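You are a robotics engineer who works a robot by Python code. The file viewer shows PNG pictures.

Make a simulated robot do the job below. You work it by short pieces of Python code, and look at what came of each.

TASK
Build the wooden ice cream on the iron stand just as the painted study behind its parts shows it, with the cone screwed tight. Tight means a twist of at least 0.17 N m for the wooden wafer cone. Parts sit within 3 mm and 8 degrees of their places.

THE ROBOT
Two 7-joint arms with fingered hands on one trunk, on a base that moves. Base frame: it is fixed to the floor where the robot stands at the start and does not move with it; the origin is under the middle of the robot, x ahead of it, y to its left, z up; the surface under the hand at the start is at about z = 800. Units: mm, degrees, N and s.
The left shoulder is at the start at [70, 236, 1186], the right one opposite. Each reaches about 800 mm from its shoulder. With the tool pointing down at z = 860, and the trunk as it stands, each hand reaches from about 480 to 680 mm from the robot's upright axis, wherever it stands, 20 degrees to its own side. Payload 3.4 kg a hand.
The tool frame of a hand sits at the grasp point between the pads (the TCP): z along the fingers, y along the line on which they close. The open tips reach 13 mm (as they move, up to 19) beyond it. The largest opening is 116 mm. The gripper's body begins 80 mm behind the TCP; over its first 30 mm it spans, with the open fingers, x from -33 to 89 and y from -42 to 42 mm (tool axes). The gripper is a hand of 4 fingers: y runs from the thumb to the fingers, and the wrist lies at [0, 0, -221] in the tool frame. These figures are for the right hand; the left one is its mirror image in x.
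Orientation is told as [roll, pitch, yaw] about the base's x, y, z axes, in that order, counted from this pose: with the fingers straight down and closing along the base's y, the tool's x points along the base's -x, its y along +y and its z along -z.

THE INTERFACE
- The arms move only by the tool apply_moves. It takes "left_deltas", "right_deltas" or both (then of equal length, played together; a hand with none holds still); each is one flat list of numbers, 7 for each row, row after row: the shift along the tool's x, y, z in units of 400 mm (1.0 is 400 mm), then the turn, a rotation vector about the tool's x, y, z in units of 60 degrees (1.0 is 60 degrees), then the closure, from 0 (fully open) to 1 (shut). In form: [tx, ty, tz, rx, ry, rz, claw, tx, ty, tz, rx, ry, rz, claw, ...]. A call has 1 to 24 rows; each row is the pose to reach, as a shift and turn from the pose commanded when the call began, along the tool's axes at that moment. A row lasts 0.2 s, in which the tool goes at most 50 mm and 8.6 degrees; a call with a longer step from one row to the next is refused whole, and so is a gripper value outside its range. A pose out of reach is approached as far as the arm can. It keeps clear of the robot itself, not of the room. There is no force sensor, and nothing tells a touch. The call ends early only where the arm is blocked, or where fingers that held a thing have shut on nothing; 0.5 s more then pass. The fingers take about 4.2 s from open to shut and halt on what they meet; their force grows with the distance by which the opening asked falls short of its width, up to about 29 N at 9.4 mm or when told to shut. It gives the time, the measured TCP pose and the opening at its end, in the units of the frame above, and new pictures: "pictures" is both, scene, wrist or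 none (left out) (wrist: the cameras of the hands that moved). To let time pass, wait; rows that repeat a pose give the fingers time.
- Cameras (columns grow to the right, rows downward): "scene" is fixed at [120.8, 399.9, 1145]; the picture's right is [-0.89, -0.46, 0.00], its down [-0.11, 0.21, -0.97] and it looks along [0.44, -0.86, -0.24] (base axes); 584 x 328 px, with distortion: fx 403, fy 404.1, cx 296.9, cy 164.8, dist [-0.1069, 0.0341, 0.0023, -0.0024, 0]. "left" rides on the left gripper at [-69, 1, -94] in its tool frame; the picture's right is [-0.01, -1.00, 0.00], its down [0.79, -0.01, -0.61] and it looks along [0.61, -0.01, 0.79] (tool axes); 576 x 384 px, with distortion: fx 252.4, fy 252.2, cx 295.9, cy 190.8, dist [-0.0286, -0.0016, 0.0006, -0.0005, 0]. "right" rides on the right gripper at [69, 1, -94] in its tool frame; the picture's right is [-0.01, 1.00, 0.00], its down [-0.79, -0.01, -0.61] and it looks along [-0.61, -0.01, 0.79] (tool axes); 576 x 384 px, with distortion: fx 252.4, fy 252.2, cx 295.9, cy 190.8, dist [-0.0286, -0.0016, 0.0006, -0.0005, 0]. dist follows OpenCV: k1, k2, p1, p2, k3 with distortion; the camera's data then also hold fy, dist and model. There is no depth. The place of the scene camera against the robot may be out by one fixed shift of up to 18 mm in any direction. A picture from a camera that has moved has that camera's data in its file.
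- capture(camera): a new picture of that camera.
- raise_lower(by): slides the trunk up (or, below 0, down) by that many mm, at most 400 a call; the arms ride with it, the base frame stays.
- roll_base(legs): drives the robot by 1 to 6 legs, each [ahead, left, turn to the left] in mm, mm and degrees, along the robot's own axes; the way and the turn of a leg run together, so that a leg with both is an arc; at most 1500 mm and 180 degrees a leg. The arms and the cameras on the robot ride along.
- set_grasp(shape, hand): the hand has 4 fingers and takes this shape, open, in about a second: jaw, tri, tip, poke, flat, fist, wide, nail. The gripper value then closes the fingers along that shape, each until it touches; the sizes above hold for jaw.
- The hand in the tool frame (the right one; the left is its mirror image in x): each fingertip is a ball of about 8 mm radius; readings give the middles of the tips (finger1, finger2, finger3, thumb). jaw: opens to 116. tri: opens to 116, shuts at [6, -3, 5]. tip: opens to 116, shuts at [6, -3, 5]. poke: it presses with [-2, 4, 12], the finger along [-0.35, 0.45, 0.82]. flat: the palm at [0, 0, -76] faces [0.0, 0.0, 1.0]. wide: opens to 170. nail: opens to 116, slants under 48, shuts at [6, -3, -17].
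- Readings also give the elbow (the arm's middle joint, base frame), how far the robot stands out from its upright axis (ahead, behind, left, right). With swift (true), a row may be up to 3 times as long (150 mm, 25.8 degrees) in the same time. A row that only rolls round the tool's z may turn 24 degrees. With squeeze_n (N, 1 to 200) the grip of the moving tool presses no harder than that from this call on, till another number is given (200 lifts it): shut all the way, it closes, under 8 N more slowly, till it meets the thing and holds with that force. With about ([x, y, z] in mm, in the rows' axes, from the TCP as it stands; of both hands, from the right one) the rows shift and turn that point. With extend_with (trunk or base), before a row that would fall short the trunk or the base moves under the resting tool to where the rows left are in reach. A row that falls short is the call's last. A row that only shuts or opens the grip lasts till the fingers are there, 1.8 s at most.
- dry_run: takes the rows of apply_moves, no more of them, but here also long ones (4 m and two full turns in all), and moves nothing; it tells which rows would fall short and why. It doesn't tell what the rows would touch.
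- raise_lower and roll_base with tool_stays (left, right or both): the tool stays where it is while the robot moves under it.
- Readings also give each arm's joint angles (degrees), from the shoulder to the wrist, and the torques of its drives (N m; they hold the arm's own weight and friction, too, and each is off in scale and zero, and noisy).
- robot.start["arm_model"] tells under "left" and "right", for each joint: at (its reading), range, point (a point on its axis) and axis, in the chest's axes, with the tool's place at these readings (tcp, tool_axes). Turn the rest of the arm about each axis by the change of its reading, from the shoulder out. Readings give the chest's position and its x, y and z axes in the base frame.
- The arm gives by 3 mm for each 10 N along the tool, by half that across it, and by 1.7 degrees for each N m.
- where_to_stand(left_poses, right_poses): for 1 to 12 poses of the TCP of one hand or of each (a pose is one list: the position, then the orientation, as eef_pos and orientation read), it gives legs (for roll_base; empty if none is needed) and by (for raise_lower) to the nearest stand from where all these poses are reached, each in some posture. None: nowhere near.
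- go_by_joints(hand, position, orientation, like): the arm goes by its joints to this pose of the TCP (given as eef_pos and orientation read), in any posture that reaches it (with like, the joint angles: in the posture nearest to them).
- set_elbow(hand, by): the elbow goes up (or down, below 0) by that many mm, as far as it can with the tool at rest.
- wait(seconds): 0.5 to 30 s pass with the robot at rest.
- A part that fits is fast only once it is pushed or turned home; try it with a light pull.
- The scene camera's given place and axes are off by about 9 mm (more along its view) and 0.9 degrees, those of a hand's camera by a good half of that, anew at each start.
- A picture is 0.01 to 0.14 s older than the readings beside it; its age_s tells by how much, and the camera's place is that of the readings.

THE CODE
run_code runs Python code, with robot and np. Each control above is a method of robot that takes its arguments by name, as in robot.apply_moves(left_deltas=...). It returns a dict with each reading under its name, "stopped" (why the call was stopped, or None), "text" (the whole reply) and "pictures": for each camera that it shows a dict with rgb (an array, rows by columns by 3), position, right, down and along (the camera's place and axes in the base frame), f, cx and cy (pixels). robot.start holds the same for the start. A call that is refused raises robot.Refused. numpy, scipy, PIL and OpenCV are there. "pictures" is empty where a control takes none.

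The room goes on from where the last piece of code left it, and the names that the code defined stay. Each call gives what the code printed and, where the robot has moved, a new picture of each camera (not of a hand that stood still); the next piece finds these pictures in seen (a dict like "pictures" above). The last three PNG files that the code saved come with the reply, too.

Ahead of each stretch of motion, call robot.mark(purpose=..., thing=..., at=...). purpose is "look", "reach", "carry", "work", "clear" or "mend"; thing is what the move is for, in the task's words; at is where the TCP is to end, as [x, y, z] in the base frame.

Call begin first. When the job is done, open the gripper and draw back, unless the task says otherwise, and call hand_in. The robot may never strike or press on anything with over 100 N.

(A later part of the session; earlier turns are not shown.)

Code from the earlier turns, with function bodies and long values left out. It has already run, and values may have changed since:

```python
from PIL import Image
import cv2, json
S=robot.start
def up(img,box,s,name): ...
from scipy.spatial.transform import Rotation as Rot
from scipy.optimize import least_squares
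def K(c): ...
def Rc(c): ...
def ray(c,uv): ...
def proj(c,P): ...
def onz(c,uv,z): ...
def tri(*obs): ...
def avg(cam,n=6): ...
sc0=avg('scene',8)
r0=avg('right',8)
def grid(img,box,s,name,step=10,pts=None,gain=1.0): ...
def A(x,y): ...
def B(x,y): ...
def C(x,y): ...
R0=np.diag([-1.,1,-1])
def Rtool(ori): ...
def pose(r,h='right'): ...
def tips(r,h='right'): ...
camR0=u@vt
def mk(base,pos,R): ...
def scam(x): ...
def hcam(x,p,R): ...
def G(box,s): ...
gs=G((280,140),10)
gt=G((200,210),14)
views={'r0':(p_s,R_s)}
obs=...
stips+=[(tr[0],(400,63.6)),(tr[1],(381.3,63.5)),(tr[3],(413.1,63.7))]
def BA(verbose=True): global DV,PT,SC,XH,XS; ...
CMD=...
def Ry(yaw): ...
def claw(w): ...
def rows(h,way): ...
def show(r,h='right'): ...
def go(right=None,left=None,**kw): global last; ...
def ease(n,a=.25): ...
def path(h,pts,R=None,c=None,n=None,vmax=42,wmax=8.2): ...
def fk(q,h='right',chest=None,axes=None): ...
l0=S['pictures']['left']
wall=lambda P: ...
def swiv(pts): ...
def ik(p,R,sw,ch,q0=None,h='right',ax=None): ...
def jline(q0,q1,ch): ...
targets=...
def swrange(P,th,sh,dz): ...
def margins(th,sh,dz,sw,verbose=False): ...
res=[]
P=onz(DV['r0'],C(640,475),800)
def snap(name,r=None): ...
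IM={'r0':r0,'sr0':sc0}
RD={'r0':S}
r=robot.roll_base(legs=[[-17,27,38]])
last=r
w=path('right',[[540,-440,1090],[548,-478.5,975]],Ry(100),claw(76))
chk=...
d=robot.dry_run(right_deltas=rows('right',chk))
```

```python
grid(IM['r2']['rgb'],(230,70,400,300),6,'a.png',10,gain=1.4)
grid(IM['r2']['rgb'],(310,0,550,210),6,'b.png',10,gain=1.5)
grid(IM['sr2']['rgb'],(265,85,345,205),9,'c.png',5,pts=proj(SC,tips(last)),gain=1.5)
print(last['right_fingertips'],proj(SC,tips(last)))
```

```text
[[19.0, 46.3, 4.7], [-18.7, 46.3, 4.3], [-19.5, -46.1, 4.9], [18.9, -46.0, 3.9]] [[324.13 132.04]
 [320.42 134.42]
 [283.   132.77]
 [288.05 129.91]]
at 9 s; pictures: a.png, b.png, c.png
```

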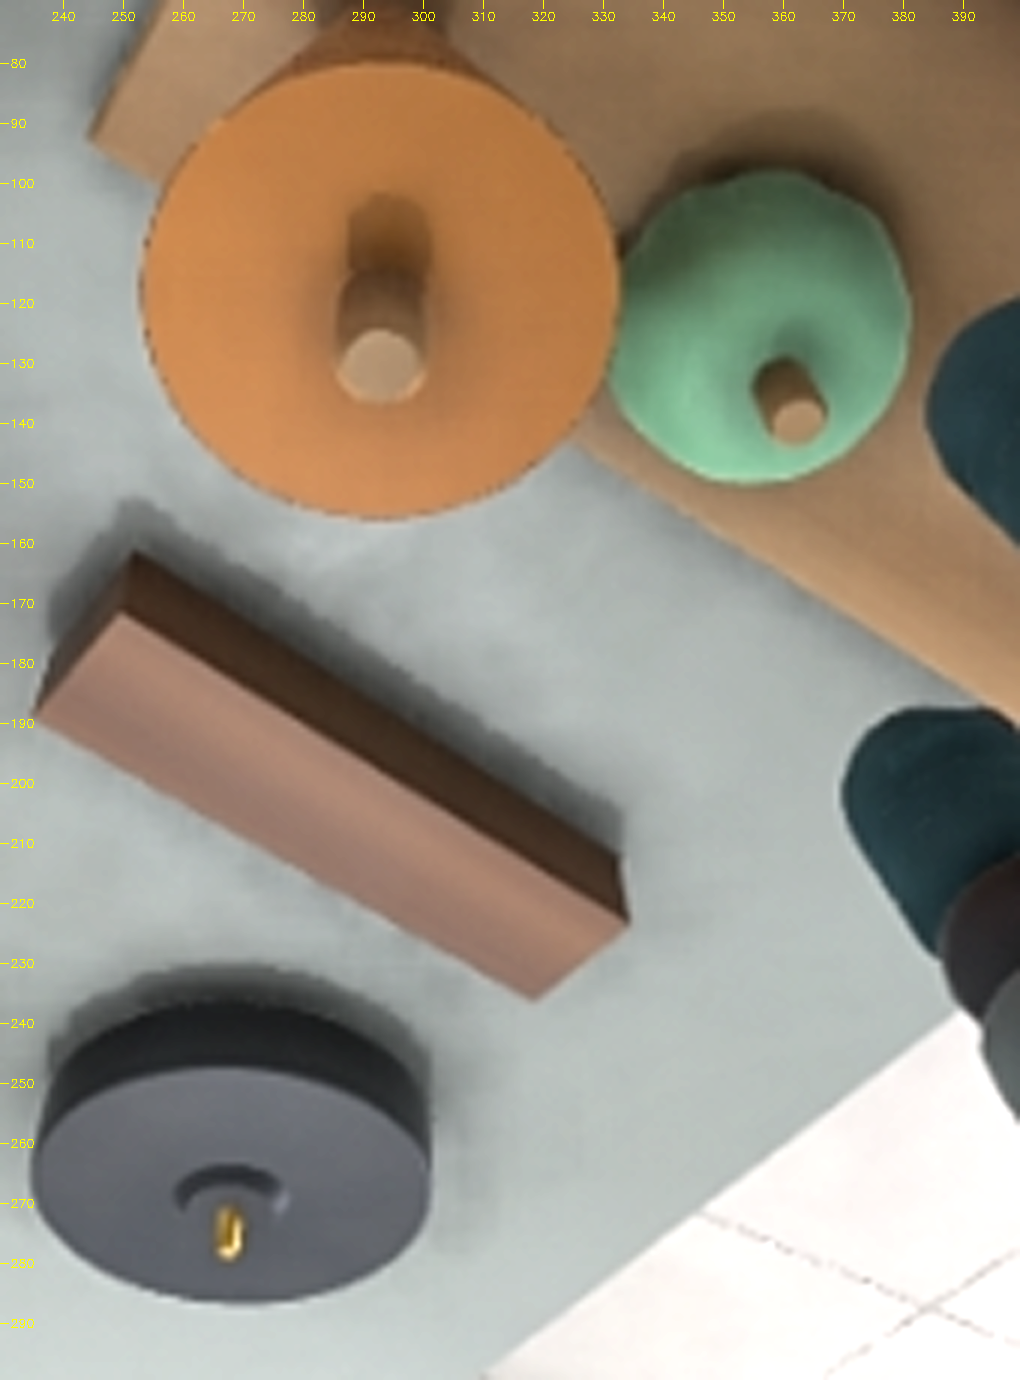

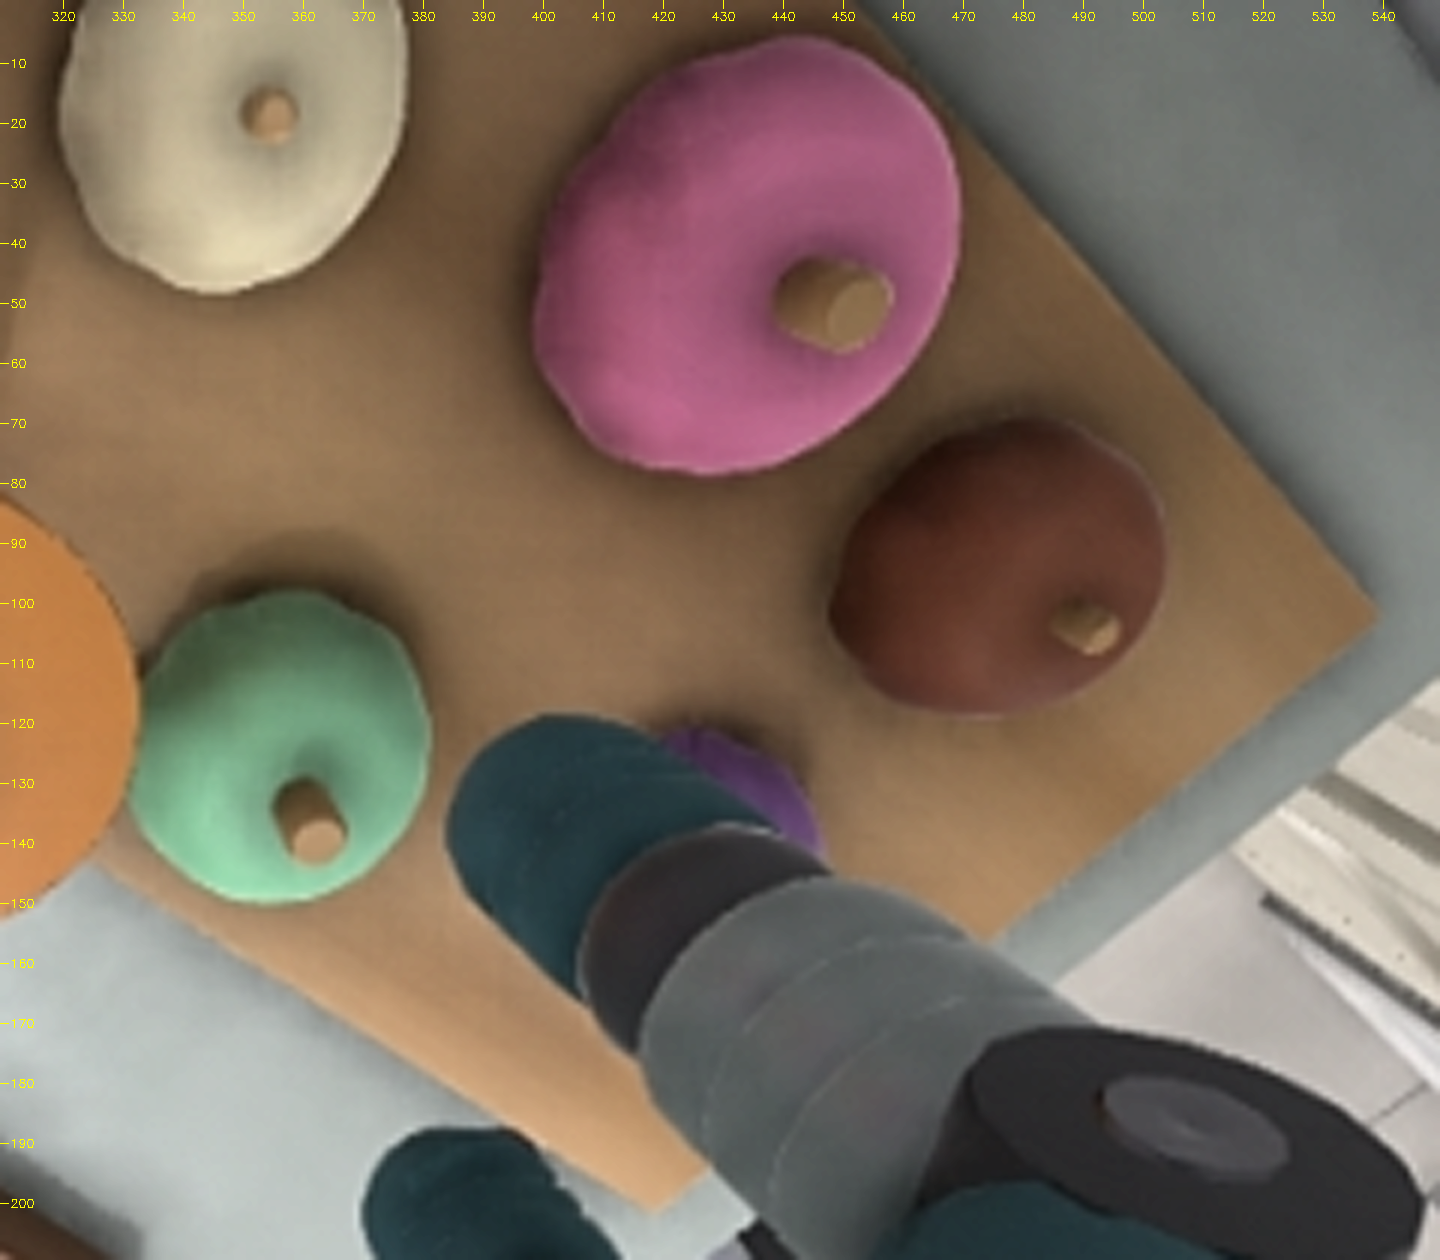

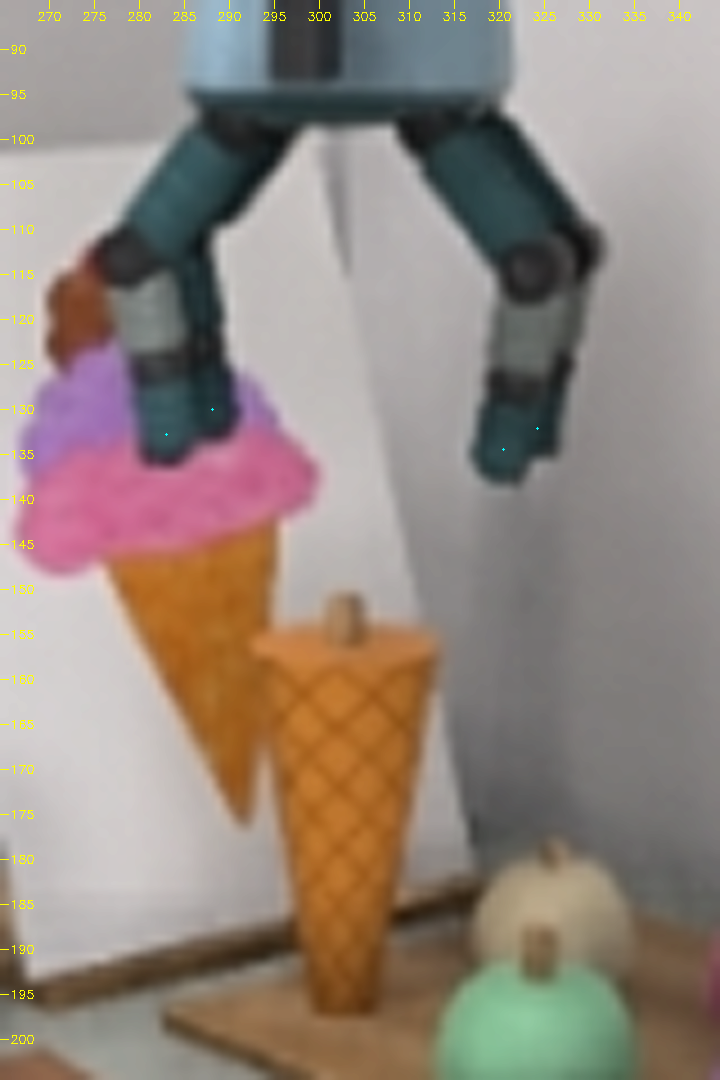

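```python
from scipy.ndimage import map_coordinates
def vpose(n):
    p,R=pose(RD[n]); c=IM[n]
    R2=Rc(c)@camR0.T@Rot.from_rotvec([0.01,.06,.07],degrees=True).as_matrix()
    R=Rot.from_matrix([R,R2]).mean().as_matrix()
    return (p+c['position']-R@np.array([69,.6,-94.4]))/2,R
for n in ('r0','r1','r2'): views[n]=vpose(n)
g1=G((150,0),7); g2=G((230,70),6); g3=G((310,0),6); g4=G((265,85),9)
obs['stud'].update(r1=g1(860,312),r2=g2(229,1253))
obs['bar3'].update(r1=g1(241,93),r2=g2(35,712))
obs['bar4']['r2']=g2(122,611);obs['bar1']['r2']=g2(632,923);obs['bar2']['r2']=g2(534,1003)
obs['conepeg']['r2']=g2(381,367);obs['greenpeg']['r2']=g2(797,421);obs['pinkpeg']['r2']=g3(859,313);obs['brownpeg']['r2']=g3(1103,638);obs['creampeg']['r2']=g3(278,121)
obs['tray2']['r2']=g3(1380,617);obs['tray1']['r2']=g3(658,1214)
obs['tray3']={'s':gs(30,576),'r2':g2(86,138)}
obs['ebase']={'s':gt(196,93),'r1':g1(511,474)}
t2=tips(RD['r2']); stips+=[(t2[1],g4(501,455)),(t2[2],g4(166,437))]
BA()
def circfit(c,P,r,ang=None,span=3,it=3,freez=False):
    P=np.array(P,float); ang=np.radians(np.arange(0,360,5) if ang is None else ang); im=c['rgb'].astype(float)
    for k in range(it):
        D=np.c_[np.cos(ang),np.sin(ang),0*ang]; u=proj(c,P+r*D); t=proj(c,P+r*np.c_[np.cos(ang+.01),np.sin(ang+.01),0*ang])-u
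        nn=np.c_[t[:,1],-t[:,0]]; nn/=np.linalg.norm(nn,axis=1)[:,None]; s=np.arange(-span,span+.01,.1); E=[]
        for a,b in zip(u,nn):
            q=a+s[:,None]*b
            if q.min()<1 or q[:,0].max()>im.shape[1]-2 or q[:,1].max()>im.shape[0]-2: continue
            def sm(q): return np.array([map_coordinates(im[...,j],[q[:,1],q[:,0]],order=1) for j in range(3)])
            g=np.linalg.norm(sm(q+.7*b)-sm(q-.7*b),axis=0); i=g.argmax(); m=(abs(s-s[i])<1)*np.maximum(g-.6*g[i],0)
            E.append(a+b*(m@s)/m.sum())
        W=np.array([onz(c,e,P[2]) for e in E])
        f=least_squares(lambda x:np.hypot(*(W[:,:2]-x[:2]).T)-x[2],[P[0],P[1],r],loss='cauchy',f_scale=.4)
        P[:2]=f.x[:2]; r=f.x[2]; span=max(1.5,span*.6)
    return P,round(r,2),round(np.median(abs(f.fun)),2)
def V(n): 
    c=dict(DV[n]) if n in DV else hcam(XH,*vpose(n))
    c['rgb']=(sc0 if n=='s' else IM[n])['rgb']; return c
for z in (910,912,914):
    print(z,[circfit(V(n),[*PT['conepeg'][:2],z],26) for n in ('r0','r2')])
for z in (820,822,824):
    print(z,[circfit(V(n),[*PT['stud'][:2],z],55,span=2) for n in ('r1','r2','s')])
print('cone bottom',tri((SC,g4(347,1006)),(mk(r0,PT['conepeg']+[0,0,500],np.diag([1,-1,-1.])),(295.9,190.8))))
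```

```text
cost 18.620038203550504 XS [  4.56 -11.46  -7.82   0.48   0.4   -0.33] XH [-1.62 -1.32 -2.23 -0.12 -0.4   0.07] sd [0.42 0.43 0.64 0.12 0.12 0.12] r 7.968728079467631
r0 [ 0.23  0.13  0.03  0.02 -0.03  0.05]
r1 [-0.1  -0.05  0.04 -0.02  0.03 -0.01]
r2 [-0.2  -0.16 -0.06  0.01 -0.01 -0.01]
conepeg [ 548.51 -479.    925.76] [0.55 0.68 1.1 ] {'s': 0.3, 'r0': 0.8, 'r2': 0.2}
conetop [ 549.2  -479.79  912.76] [1.08 0.91 1.24] {'s': 0.0, 'r0': 0.0}
pinkpeg [ 429.61 -532.33  851.85] [0.71 0.62 0.96] {'s': 0.4, 'r0': 0.1, 'r2': 0.0}
purppeg [ 395.49 -434.99  851.37] [0.84 0.81 1.18] {'s': 0.3, 'r0': 0.2}
brownpeg [ 365.94 -497.79  847.25] [0.71 0.65 0.9 ] {'s': 0.2, 'r0': 0.1, 'r2': 0.1}
greenpeg [ 476.29 -446.84  851.13] [0.63 0.67 1.  ] {'s': 0.2, 'r0': 0.2, 'r2': 0.1}
creampeg [ 510.42 -539.42  846.52] [0.65 0.63 1.16] {'s': 0.3, 'r0': 0.3, 'r2': 0.1}
cherry [ 346.82 -402.68  817.06] [0.81 0.84 1.16] {'s': 0.1, 'r0': 0.1}
stud [ 544.51 -188.13  842.14] [0.78 0.96 1.03] {'s': 0.1, 'r0': 2.2, 'r1': 0.1, 'r2': 0.2}
tray1 [ 350.94 -348.67  806.7 ] [0.81 0.8  1.07] {'s': 0.4, 'r0': 0.4, 'r2': 0.2}
tray2 [ 282.37 -501.99  806.92] [0.81 0.76 1.03] {'s': 0.5, 'r0': 0.3, 'r2': 0.2}
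bar1 [ 462.66 -304.4   822.71] [0.74 0.96 1.14] {'s': 0.6, 'r0': 0.5, 'r2': 0.3}
bar2 [ 479.66 -276.5   824.06] [0.77 0.91 1.  ] {'s': 0.4, 'r0': 0.1, 'r2': 0.3}
bar3 [ 600.8  -346.08  823.37] [0.72 0.87 1.11] {'s': 0.3, 'r0': 0.3, 'r1': 0.3, 'r2': 0.3}
bar4 [ 584.14 -374.07  823.27] [0.71 0.87 1.2 ] {'s': 0.4, 'r0': 0.2, 'r2': 0.1}
studyTL [ 713.13 -494.6  1034.88] [1.64 1.12 1.25] {'s': 0.0, 'r0': 0.0}
studytip [ 613.45 -543.06  834.96] [1.41 1.24 1.61] {'s': 0.1, 'r0': 0.1}
studych [ 672.7  -559.76 1001.88] [1.92 1.22 1.58] {'s': 0.7, 'r0': 0.4}
tray3 [ 596.8  -458.84  805.61] [0.73 0.79 1.44] {'s': 0.4, 'r2': 0.1}
ebase [ 644.36 -245.6   819.83] [1.26 1.24 1.57] {'s': 0.5, 'r1': 0.4}
[[-0.08  0.23 -0.04  0.05 -0.24 -0.36  0.11  0.4   0.22]
 [-0.18 -0.18  0.31  0.08  0.02  0.11  0.24 -0.38  0.03]]
910 [(array([ 552.73, -479.89,  910.  ]), np.float64(26.37), np.float64(0.14)), (array([ 548.66, -478.21,  910.  ]), np.float64(26.73), np.float64(0.12))]
912 [(array([ 550.93, -479.82,  912.  ]), np.float64(26.21), np.float64(0.14)), (array([ 548.78, -479.03,  912.  ]), np.float64(26.4), np.float64(0.12))]
914 [(array([ 549.13, -479.76,  914.  ]), np.float64(26.05), np.float64(0.14)), (array([ 548.9 , -479.85,  914.  ]), np.float64(26.07), np.float64(0.12))]
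820 [(array([ 545.29, -189.35,  820.  ]), np.float64(55.63), np.float64(0.23)), (array([ 544.6 , -181.27,  820.  ]), np.float64(55.05), np.float64(0.22)), (array([ 548.88, -194.78,  820.  ]), np.float64(55.26), np.float64(0.56))]
822 [(array([ 545.01, -189.38,  822.  ]), np.float64(55.43), np.float64(0.23)), (array([ 544.71, -184.16,  822.  ]), np.float64(54.62), np.float64(0.22)), (array([ 546.21, -191.1 ,  822.  ]), np.float64(54.91), np.float64(0.56))]
824 [(array([ 544.73, -189.4 ,  824.  ]), np.float64(55.23), np.float64(0.23)), (array([ 544.82, -187.05,  824.  ]), np.float64(54.18), np.float64(0.22)), (array([ 543.54, -187.42,  824.  ]), np.float64(54.56), np.float64(0.56))]
cone bottom (array([ 548.14, -479.17,  808.98]), array([0.4, 0.4]))
at 9 s; pictures: none, as the robot has not moved
```

```python
OFF=views['r2'][0]+[-.2,-.16,0]-CMD['right'][0]; print(OFF)
def Rv(yaw,t=(-.25,.15)): return Rot.from_euler('xyz',[t[0],t[1],yaw],degrees=True).as_matrix()@R0
def tilt(R): return np.degrees(R[:2,2])
print(tilt(views['r2'][1]),tilt(views['r1'][1]))
TL=np.array([.25,-.0])
def Rv(yaw): return Rot.from_rotvec([TL[1],-TL[0],0],degrees=True).as_matrix()@Ry(yaw)
print(tilt(Rv(100)))
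tg=np.array([548.8,-479.6,905])
robot.mark(purpose='reach',thing='wooden wafer cone',at=list(tg))
w=path('right',[tg-OFF+[0,0,40],tg-OFF],Rv(100),claw(56),n=7)
w+=[(w[-1][0],w[-1][1],1.)]
go(w,squeeze_n=12); snap('r3'); print(last['right_fingertips'])
grid(IM['r3']['rgb'],(180,40,420,260),5,'a.png',10,gain=1.4)
grid(IM['sr3']['rgb'],(265,110,345,205),10,'b.png',5,pts=proj(SC,tips(last)),gain=1.5)
```

```text
[-1.96  0.47  1.08]
[-0.33  0.17] [-0.19  0.11]
[0.25 0.  ]
t 12.3 stop None pos [548.7, -480.4, 903.4] ori [-0.2, -0.1, 99.9] d [-2.06 -0.33 -0.52] w 31.5
   q [71.4, 55.9, 133.2, 49.0, 79.6, 62.4, -78.5] tau [4.69, 5.0, -4.81, -1.1, 0.12, -0.04, -0.12] elb [419.8, -239.6, 1265.4] chest [-20.7, 19.2, 1326.3]
cam in tool [ 68.83  -0.17 -94.82] [-0.13  0.02 -0.02]
fk-read [-3.09  0.17  3.25] [-0.04 -0.07  0.02] swivel -110.95632650275222
[[18.4, 22.8, 3.7], [-18.7, 22.9, 4.1], [-19.3, -23.1, 4.2], [18.6, -22.1, 3.7]]
at 12 s; pictures: scene, right, a.png, b.png
```

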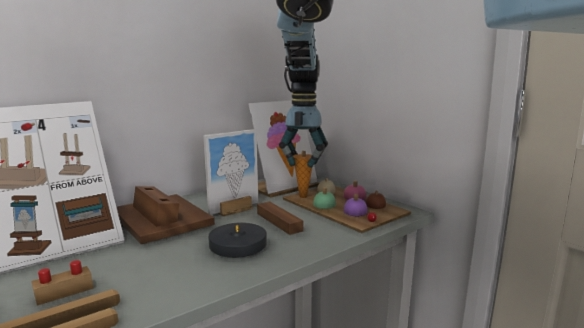

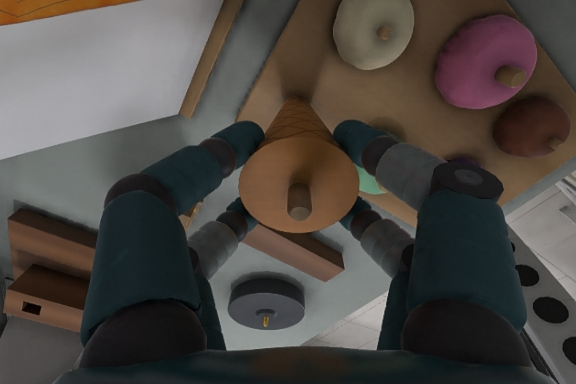

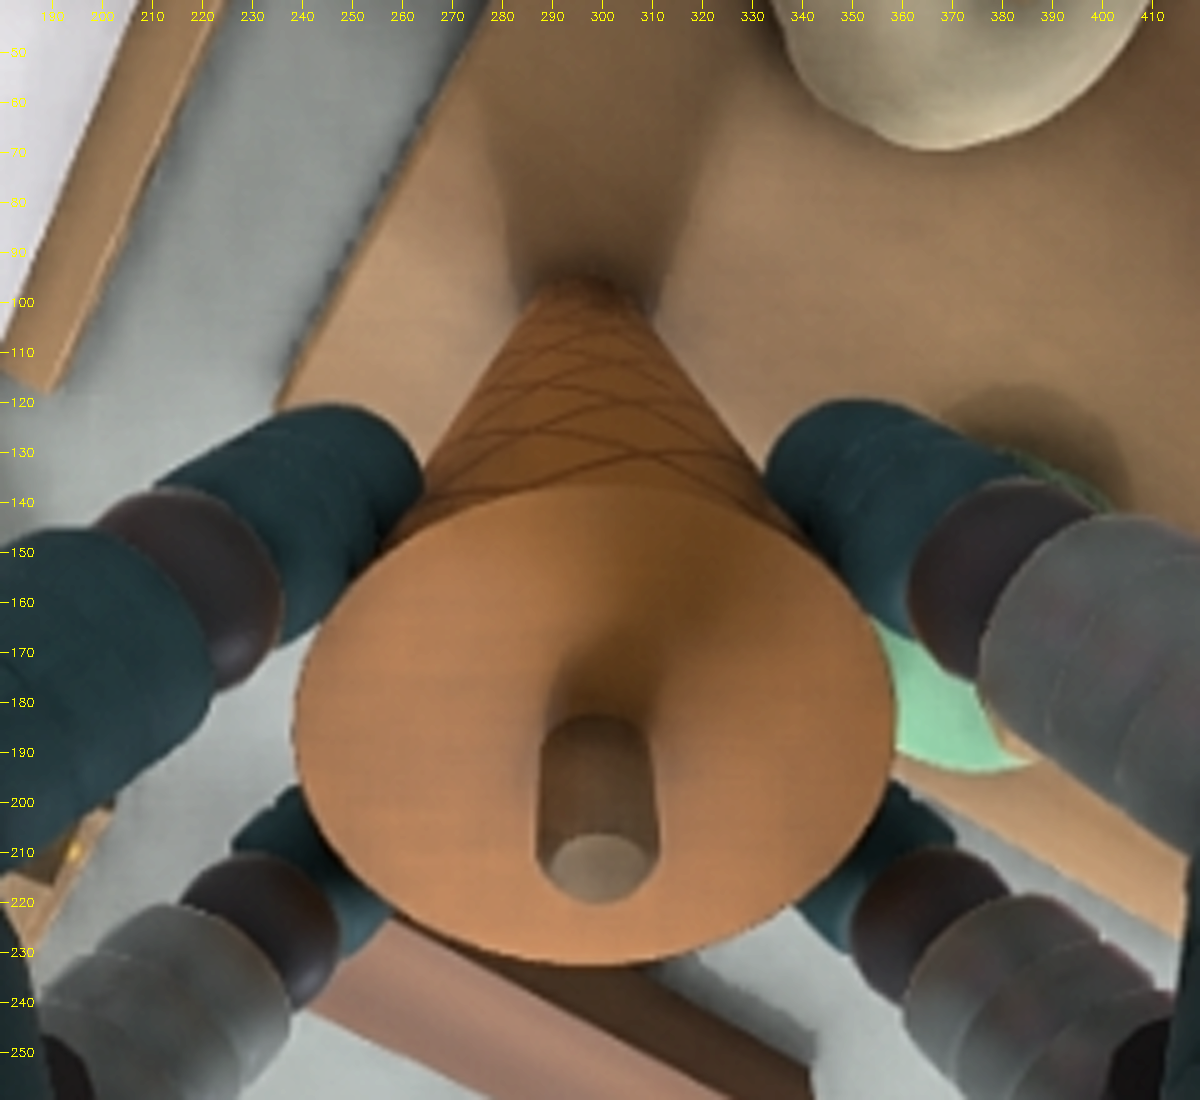

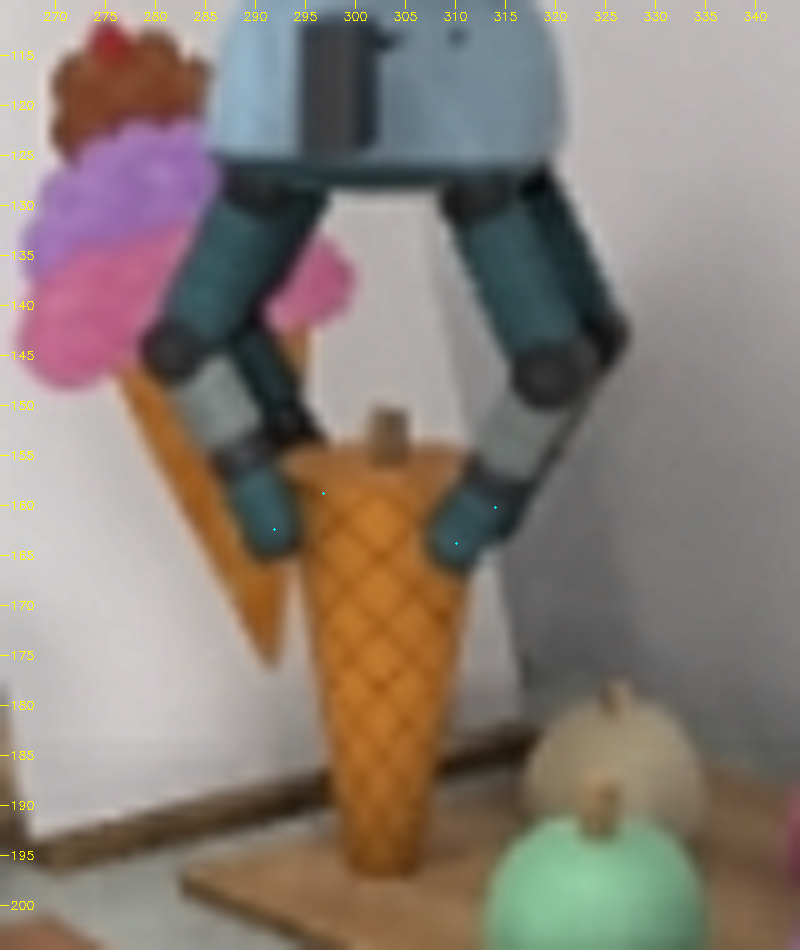

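```python
OFF=np.array([-2,.1,.4])
tg=np.array([544.6,-188.6,950])
w=path('right',[np.array([548.8,-479.6,1010])-OFF,tg-OFF+[0,0,45],tg-OFF],Rv(190),1.,n=17)
d=robot.dry_run(right_deltas=rows('right',w)); print(d['text'])
if 'every row' in d['text']:
    robot.mark(purpose='carry',thing='wooden wafer cone',at=[544.6,-188.6,935])
    go(w); snap('r4'); print(last['right_fingertips'])
    grid(IM['r4']['rgb'],(200,10,400,250),5,'a.png',10,gain=1.5)
    grid(IM['sr4']['rgb'],(200,140,275,260),10,'b.png',5,pts=proj(SC,tips(last)),gain=1.5)
```

```text
every row is in reach
right fingertips at the last pose, as now bent (base frame): [[567.0, -208.0, 947.0], [529.0, -213.0, 946.0], [522.0, -169.0, 946.0], [559.0, -163.0, 947.0]]
t 16.2 stop None pos [543.8, -186.6, 950.5] ori [-0.2, 0.2, -170.1] d [-2.8  2.1  0.9] w 31.3
   q [100.0, 1.8, 125.8, 104.5, 88.9, 52.8, -165.0] tau [11.02, 0.02, -5.57, -0.75, 0.19, -0.01, -0.09] elb [410.9, 14.9, 1357.1] chest [-19.6, 21.4, 1326.3]
cam in tool [ 68.54   2.03 -93.87] [-0.03 -0.07 -0.01]
fk-read [-2.33 -1.22  2.13] [ 0.02 -0.18  0.05] swivel -120.62263342933542
[[18.8, 21.7, 3.9], [-18.7, 22.1, 4.8], [-19.3, -23.1, 4.2], [18.6, -22.1, 3.7]]
at 16 s; pictures: scene, right, a.png, b.png
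```

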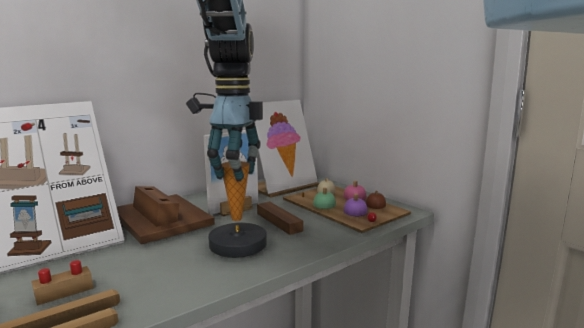

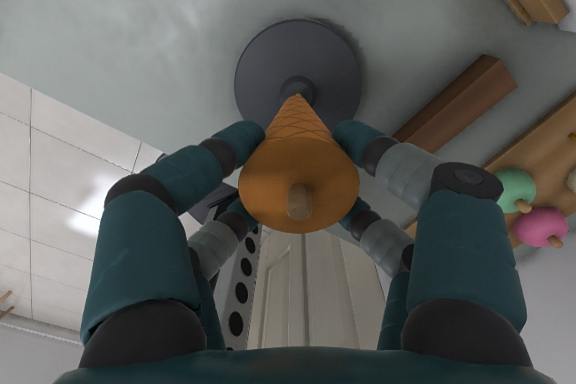

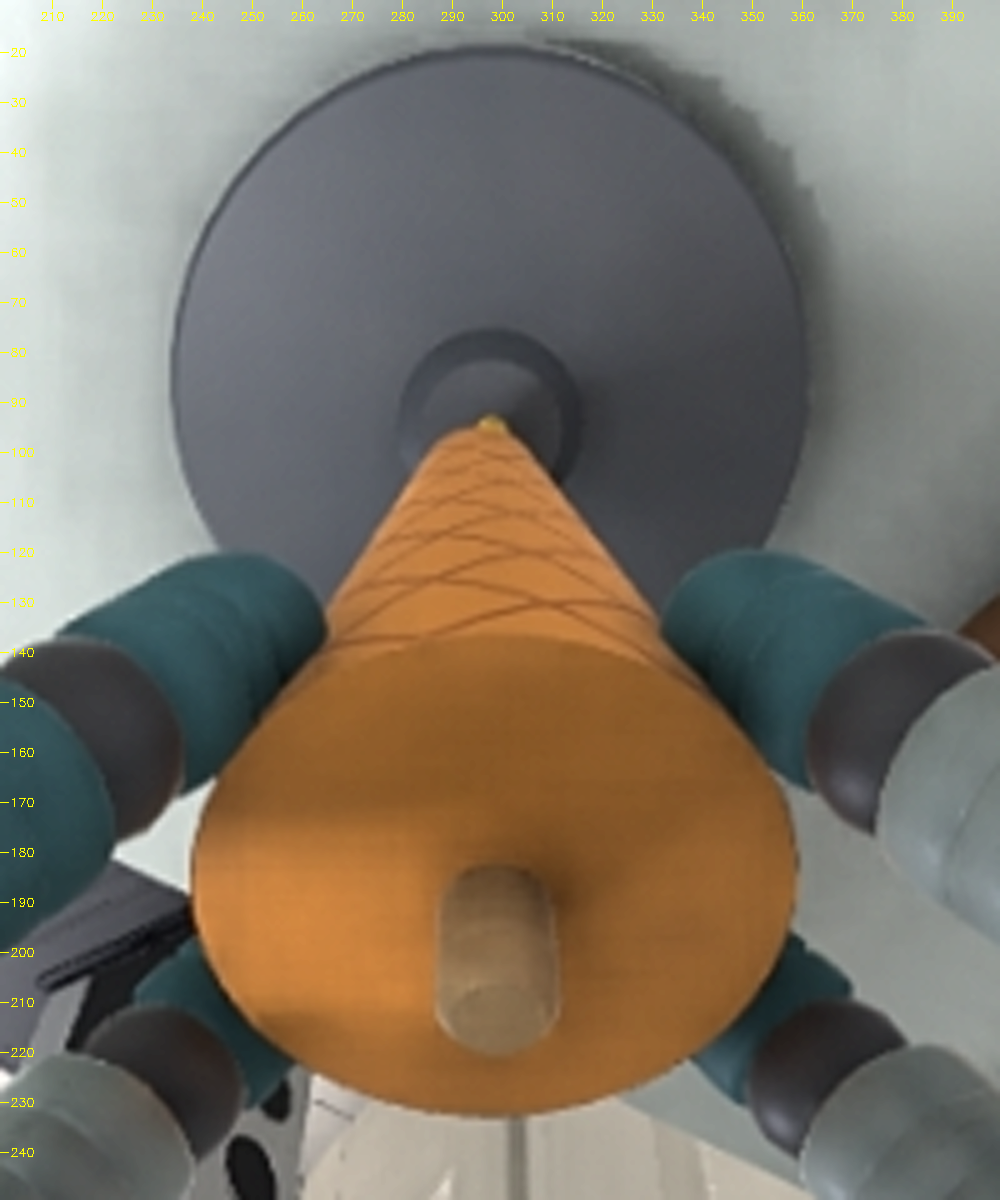

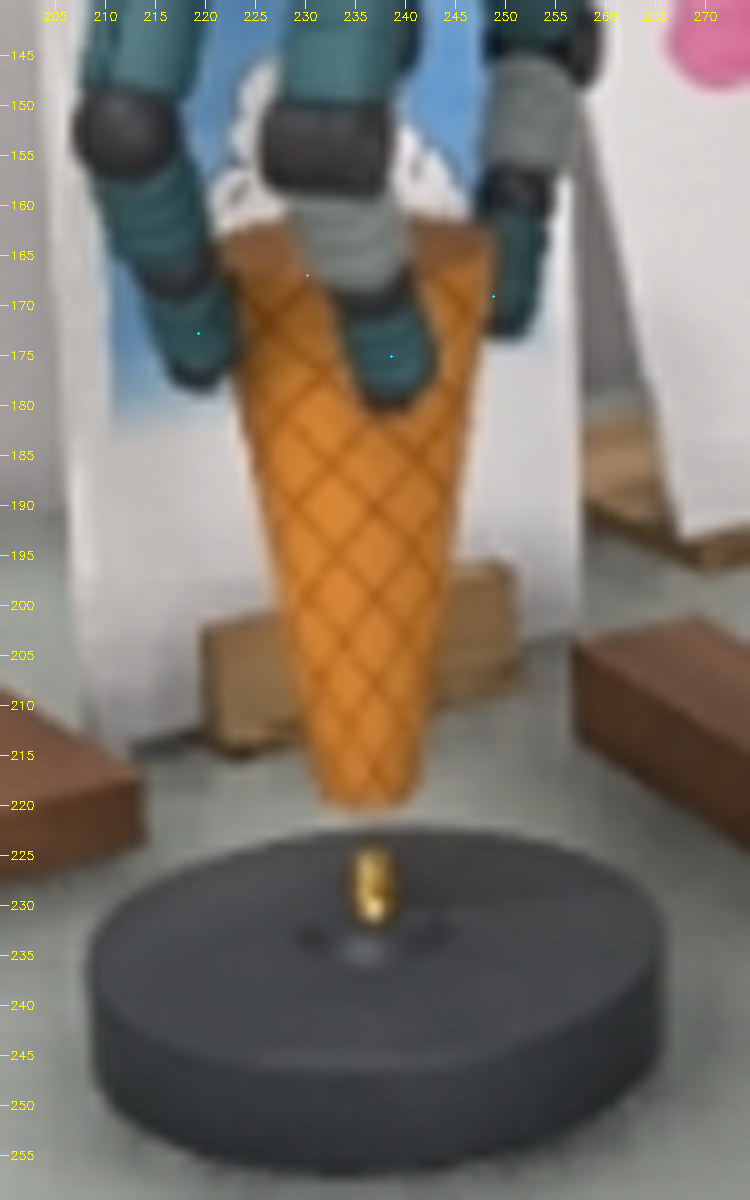

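```python
def edge(im,a,b,span=2.5,fn=None):
    a=np.array(a,float);b=np.array(b,float);b/=np.linalg.norm(b); s=np.arange(-span,span+.01,.1); q=a+s[:,None]*b; im=im.astype(float)
    def sm(q): return np.array([map_coordinates(im[...,j],[q[:,1],q[:,0]],order=1) for j in range(3)])
    g=np.linalg.norm(sm(q+.7*b)-sm(q-.7*b),axis=0); i=g.argmax(); m=(abs(s-s[i])<1.5)*np.maximum(g-.5*g[i],0)
    return a+b*(m@s)/m.sum()
def line_edges(im,a,b,n=12,span=2.5):
    a=np.array(a);b=np.array(b);t=b-a
    return [edge(im,a+t*s,[t[1],-t[0]],span) for s in np.linspace(0,1,n)]
def SV(n): c=dict(SC); c['rgb']=IM['s'+n]['rgb']; return c
h=V('r4'); s=SV('r4'); ga=G((200,10),5); gb=G((200,140),10)
E=[(h,e) for e in line_edges(h['rgb'],ga(425,462),ga(340,595))+line_edges(h['rgb'],ga(535,460),ga(645,605))]
E+=[(s,e) for e in line_edges(s['rgb'],gb(243,420),gb(310,770),20)+line_edges(s['rgb'],gb(481,360),gb(421,770),20)]
RS=[ray(c,e) for c,e in E]; zz=np.linspace(835,975,281)
def fc(x):
    r=[]
    for o,d in RS:
        P=o+np.outer((zz-o[2])/d[2],d); k=(zz-853)/107
        r.append((np.hypot(P[:,0]-x[0]-k*(x[2]-x[0]),P[:,1]-x[1]-k*(x[3]-x[1]))-x[4]-k*(x[5]-x[4])).min())
    return r
f=least_squares(fc,[544,-187,544,-187,9,26],loss='soft_l1',f_scale=.3); print('cone bottom xy, top xy, radii',f.x,np.std(f.fun))
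print('tcp',vpose('r4')[0],tilt(vpose('r4')[1]))
for z in (822,823,824,825): print(circfit(h,[544.6,-188.6,z],55,ang=np.arange(-100,130,4)),circfit(s,[544.6,-188.6,z],55,span=2))
for z in (958,959,960,961): print(circfit(h,[544,-187,z],26))
print('peg',onz(h,ga(498,1020),972.3))
print('stud scene',[onz(s,(np.mean([e[0] for e in line_edges(s['rgb'],gb(357,860),gb(358,915),5,1.5)+line_edges(s['rgb'],gb(389,860),gb(390,915),5,1.5)]),228.3),z) for z in (835,836,837)])
print('cone bottom z',proj(s,[f.x[0],f.x[1],853]),proj(s,[f.x[0]-5.3,f.x[1]+7.3,853]),gb(366,811), proj(h,[f.x[0]+8.9,f.x[1]+1.6,853]),ga(475,425))
```

```text
cone bottom xy, top xy, radii [ 543.76 -186.5   543.32 -187.96    8.71   26.41] 0.9327771711144333
tcp [ 543.69 -187.33  950.23] [0.16 0.22]
(array([ 544.71, -187.43,  822.  ]), np.float64(55.21), np.float64(0.13)) (array([ 545.62, -190.43,  822.  ]), np.float64(55.53), np.float64(0.69))
(array([ 545.  , -187.38,  823.  ]), np.float64(54.96), np.float64(0.13)) (array([ 544.85, -189.3 ,  823.  ]), np.float64(54.67), np.float64(0.44))
(array([ 545.29, -187.33,  824.  ]), np.float64(54.71), np.float64(0.13)) (array([ 543.51, -187.46,  824.  ]), np.float64(54.5), np.float64(0.44))
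(array([ 545.58, -187.27,  825.  ]), np.float64(54.47), np.float64(0.13)) (array([ 542.17, -185.62,  825.  ]), np.float64(54.33), np.float64(0.47))
(array([ 542.55, -187.61,  958.  ]), np.float64(26.76), np.float64(0.14))
(array([ 543.31, -187.48,  959.  ]), np.float64(26.46), np.float64(0.14))
(array([ 544.07, -187.35,  960.  ]), np.float64(26.16), np.float64(0.14))
(array([ 544.82, -187.21,  961.  ]), np.float64(25.86), np.float64(0.14))
peg [ 542.39 -187.97  972.3 ]
stud scene [array([ 543.29, -186.1 ,  835.  ]), array([ 541.91, -184.2 ,  836.  ]), array([ 540.53, -182.3 ,  837.  ])]
cone bottom z [[236.16 219.23]] [[236.23 221.06]] (236.1, 220.6) [[296.    95.21]] (294.5, 94.5)
at 16 s; pictures: none, as the robot has not moved
```

```python
def cone_fit(n,zb,x0,ang_h=True):
    h=V(n); s=SV(n); zz=np.linspace(zb-5,zb+112,235); x=np.array(x0,float)
    for it,span in enumerate((4,2,1.5)):
        E=[]
        for c,ks in ((h,np.linspace(.08,.6,14)),(s,np.linspace(.06,.7,24))):
            for sg in (1,-1):
                def gen(k):
                    C0=np.array([x[0]+k*(x[2]-x[0]),x[1]+k*(x[3]-x[1]),zb+107*k]); r=x[4]+k*(x[5]-x[4]); v=c['position']-C0
                    a=np.arctan2(v[1],v[0])+sg*np.arccos((r+(x[5]-x[4])/107*v[2])/np.hypot(*v[:2]))
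                    return proj(c,C0+r*np.array([np.cos(a),np.sin(a),0]))[0]
                for k in ks:
                    a=gen(k);t=gen(k+.01)-a; E.append((c,edge(c['rgb'],a,[t[1],-t[0]],span if c is h else 1.3)))
        RS=[ray(c,e) for c,e in E]
        def fc(x):
            r=[]
            for o,d in RS:
                t0=(np.array([x[0],x[1]])-o[:2])@d[:2]/(d[:2]@d[:2]); P=o+np.outer(t0+np.linspace(-60,60,481),d); k=(P[:,2]-zb)/107
                r.append((np.hypot(P[:,0]-x[0]-k*(x[2]-x[0]),P[:,1]-x[1]-k*(x[3]-x[1]))-x[4]-k*(x[5]-x[4])).min())
            return r
        f=least_squares(fc,x,loss='soft_l1',f_scale=.2); x=f.x
    return x,f.fun
x,res=cone_fit('r4',853,[544,-187,544,-187,9,26]); print(x,res.std()); print(res)
print(circfit(h,[545,-187.4,823],16,ang=np.arange(-80,100,4),span=2),circfit(h,[545,-187.4,828],12,ang=np.arange(-70,90,4),span=1.5))
```

```text
[ 543.86 -186.36  543.23 -188.26    8.78   26.35] 0.5474794809038763
[ 0.84  0.8   0.75  0.76  0.75  0.79  0.72  0.72  0.73  0.7   0.68  0.67  0.66  0.68  0.1   0.15  0.12  0.06  0.1   0.06  0.13  0.04  0.02  0.1   0.1   0.11
  0.02  0.08  0.68  0.07  0.09 -0.01 -0.02 -1.3  -1.34 -0.72 -0.7  -0.56 -0.05 -1.16 -0.32  0.23  0.34  0.4   0.43 -0.01 -0.16  0.06  0.13 -0.07  0.04 -0.45
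  0.02 -0.39 -0.94 -0.96 -0.7  -0.33 -0.56 -0.45 -1.4  -1.37 -0.26 -0.15 -0.31 -0.34 -0.2  -0.29 -0.2  -0.11 -0.28 -0.04 -0.18 -0.43  0.2   0.05]
(array([ 544.24, -187.67,  823.  ]), np.float64(16.23), np.float64(0.05)) (array([ 544.43, -187.67,  828.  ]), np.float64(12.24), np.float64(0.07))
at 16 s; pictures: none, as the robot has not moved
```

```python
def jac(r):
    q=np.array(r['right_joint angles'],float); a=('right',r['chest position'],r['chest axes']); P,Q,_=fk(q,*a); J=[]
    for i in range(7):
        d=q.copy(); d[i]+=.01; P2,Q2,_=fk(d,*a); J.append(np.r_[(P2-P)/1000,Rot.from_matrix(Q2@Q.T).as_rotvec()]/np.radians(.01))
    return np.array(J)
def force(r,ref):
    dt=np.array(r['right_joint torques'])-ref['right_joint torques']; J=jac(r); w=1/np.array([.3,.3,.2,.2,.1,.1,.05])
    F=np.linalg.lstsq(J[:6,:3]*w[:6,None],(dt*w)[:6],rcond=None)[0]; print('dtau',dt,'force by hand',F); return F
ref=last
TL=np.array([.1,-.22])
P=CMD['right'][0]+[.7,-1.15,0]
robot.mark(purpose='carry',thing='wooden wafer cone',at=[544.4,-188.5,934])
go([(P+[0,0,-dz],Rv(190),1.) for dz in (3,6,9,11.5,14,16)]); force(last,ref); snap('r5'); print(last['right_fingertips'])
def both(n,hb=(200,10,400,250),sb=(200,140,275,260),hs=4,ss=8):
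    a=IM[n]['rgb'][hb[1]:hb[3],hb[0]:hb[2]]; b=IM['s'+n]['rgb'][sb[1]:sb[3],sb[0]:sb[2]]
    a=cv2.resize(a,None,fx=hs,fy=hs,interpolation=cv2.INTER_CUBIC); b=cv2.resize(b,None,fx=ss,fy=ss,interpolation=cv2.INTER_CUBIC)
    H=max(len(a),len(b)); pad=lambda i:np.pad(i,((0,H-len(i)),(0,0),(0,0)))
    Image.fromarray(np.clip(np.hstack([pad(a),pad(b)])*1.5,0,255).astype(np.uint8)).save('a.png')
both('r5')
def inhand(n):
    h=V(n); p,R=vpose(n); P,r,e=circfit(h,p+[0,0,10],26); k=26.1/r; P=h['position']+(P-h['position'])*k
    print('tcp',p,'cone top',P,'in tool',(P-p)@R,e)
    P,r,e=circfit(h,[544.6,-187.6,823],55,ang=RD[n]['right_orientation'][2]+180+np.arange(-95,95,4)); P2=h['position']+(P-h['position'])*55/r
    print('stand',P,r,'rel tcp',P2-p,e)
inhand('r4');inhand('r5')
```

```text
t 17.9 stop None pos [545.6, -189.2, 935.3] ori [0.2, -0.2, -170.0] d [-1.7   0.65  1.7 ] w 31.5
   q [97.7, 2.8, 127.1, 102.2, 89.7, 51.7, -164.5] tau [11.27, 0.12, -5.77, -0.27, 0.14, 0.01, -0.09] elb [414.4, 14.1, 1344.2] chest [-19.5, 21.2, 1326.3]
dtau [ 0.25  0.1  -0.2   0.48 -0.05  0.02  0.  ] force by hand [-0.77 -0.14  1.41]
cam in tool [ 67.39   1.   -93.73] [ 0.03 -0.03 -0.04]
fk-read [-3.   -0.07  1.51] [ 0.1  -0.17 -0.01] swivel -120.33188906426632
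[[18.8, 21.7, 3.9], [-18.7, 22.1, 4.8], [-19.1, -21.9, 3.5], [18.6, -22.1, 3.7]]
tcp [ 543.69 -187.33  950.23] cone top [ 544.22 -187.32  960.2 ] in tool [ 0.56  0.04 -9.97] 0.14
stand [ 545.01 -187.36  823.  ] 54.94 rel tcp [   1.24   -0.04 -127.48] 0.1
tcp [ 544.85 -189.51  934.96] cone top [ 545.26 -189.5   945.03] in tool [  0.38   0.09 -10.07] 0.1
stand [ 544.95 -188.17  823.  ] 55.02 rel tcp [   0.13    1.34 -111.89] 0.09
at 18 s; pictures: scene, right, a.png
```

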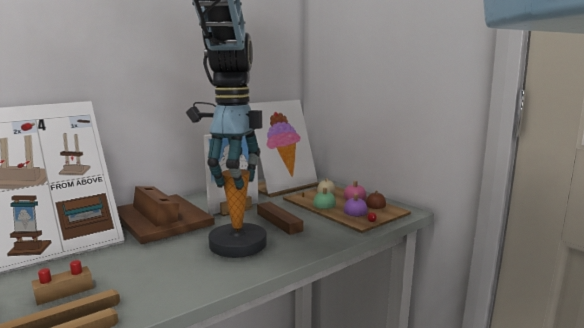

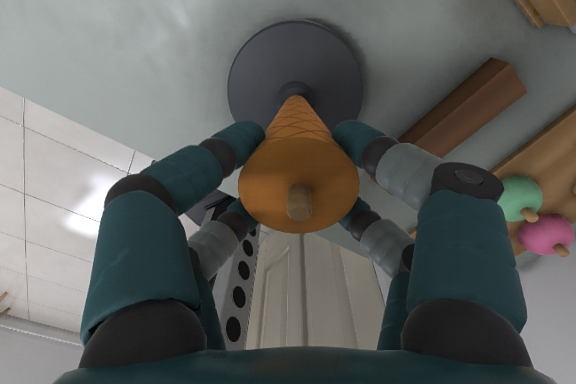

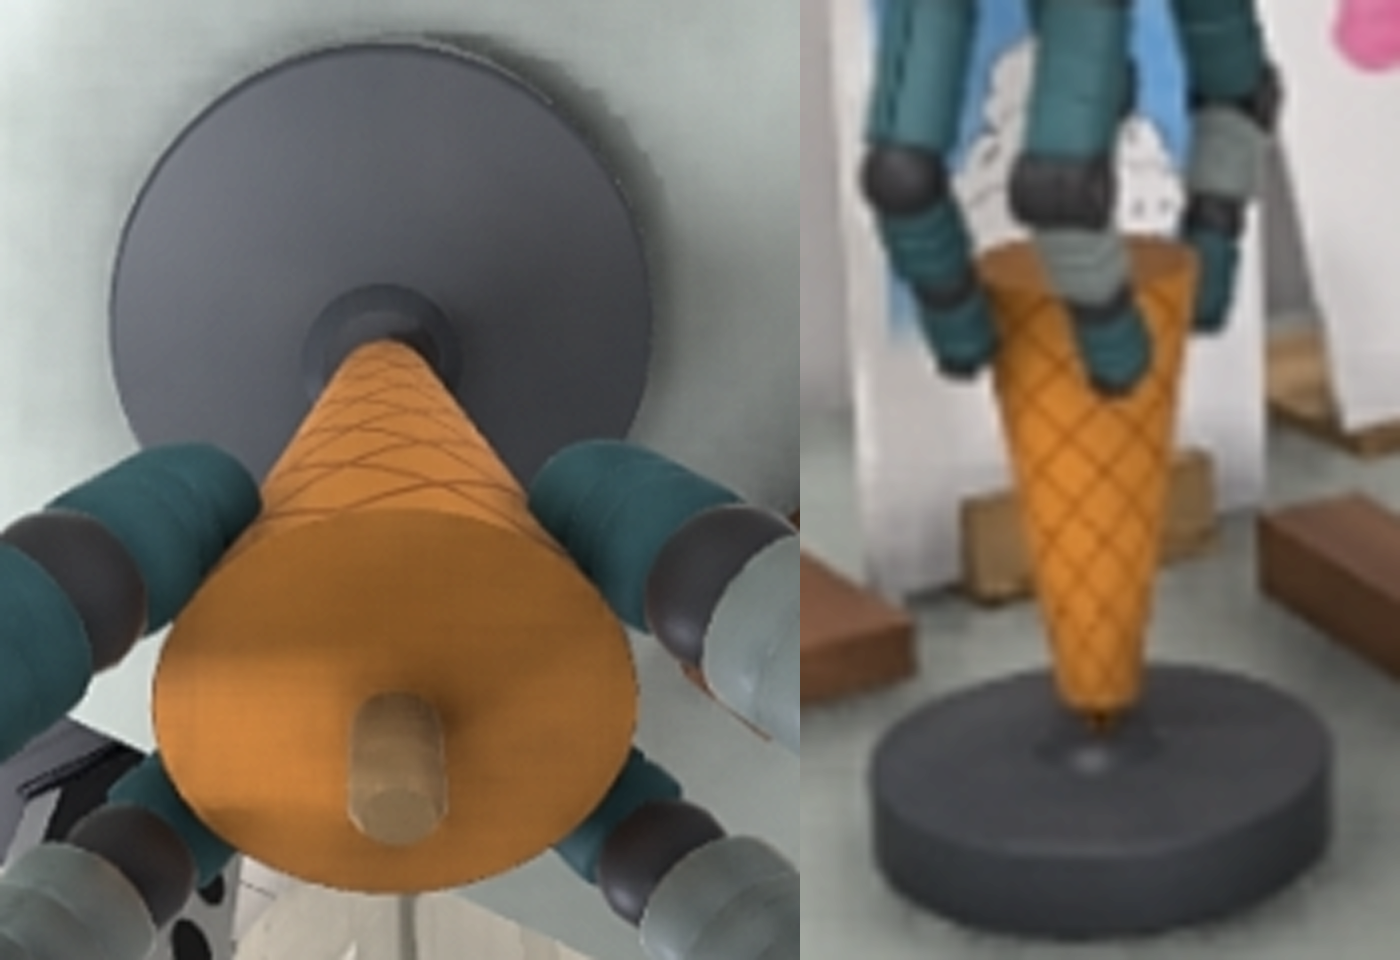

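```python
ref=last
P=CMD['right'][0]+[0,.7,0]
robot.mark(purpose='carry',thing='wooden wafer cone',at=[544.8,-188.6,928])
go([(P+[0,0,-dz],Rv(190),1.) for dz in (2.5,5,7)]); force(last,ref); snap('r6'); print(last['right_fingertips'])
both('r6'); inhand('r6')
```

```text
t 19.2 stop None pos [546.1, -188.9, 928.4] ori [0.2, -0.1, -170.0] d [-1.2   0.25  1.8 ] w 31.8
   q [96.9, 3.1, 127.6, 101.4, 90.2, 51.3, -164.3] tau [10.1, 0.3, -4.4, -0.78, 0.16, 0.12, -0.02] elb [414.9, 12.8, 1341.4] chest [-19.6, 21.2, 1325.6]
dtau [-1.17  0.18  1.37 -0.51  0.02  0.11  0.07] force by hand [ 0.56  0.51 -5.25]
cam in tool [ 69.11  -0.35 -93.92] [ 0.01 -0.12 -0.1 ]
fk-read [-2.53 -0.12  2.47] [ 0.05 -0.15 -0.13] swivel -120.27288210648754
[[18.8, 21.7, 3.9], [-18.7, 22.1, 4.8], [-19.1, -21.9, 3.5], [18.6, -22.1, 3.7]]
tcp [ 546.05 -188.43  928.18] cone top [ 546.36 -188.52  938.54] in tool [  0.27   0.18 -10.36] 0.09
stand [ 546.55 -187.81  823.  ] 54.64 rel tcp [   0.07    0.54 -106.5 ] 0.08
at 19 s; pictures: scene, right, a.png
```

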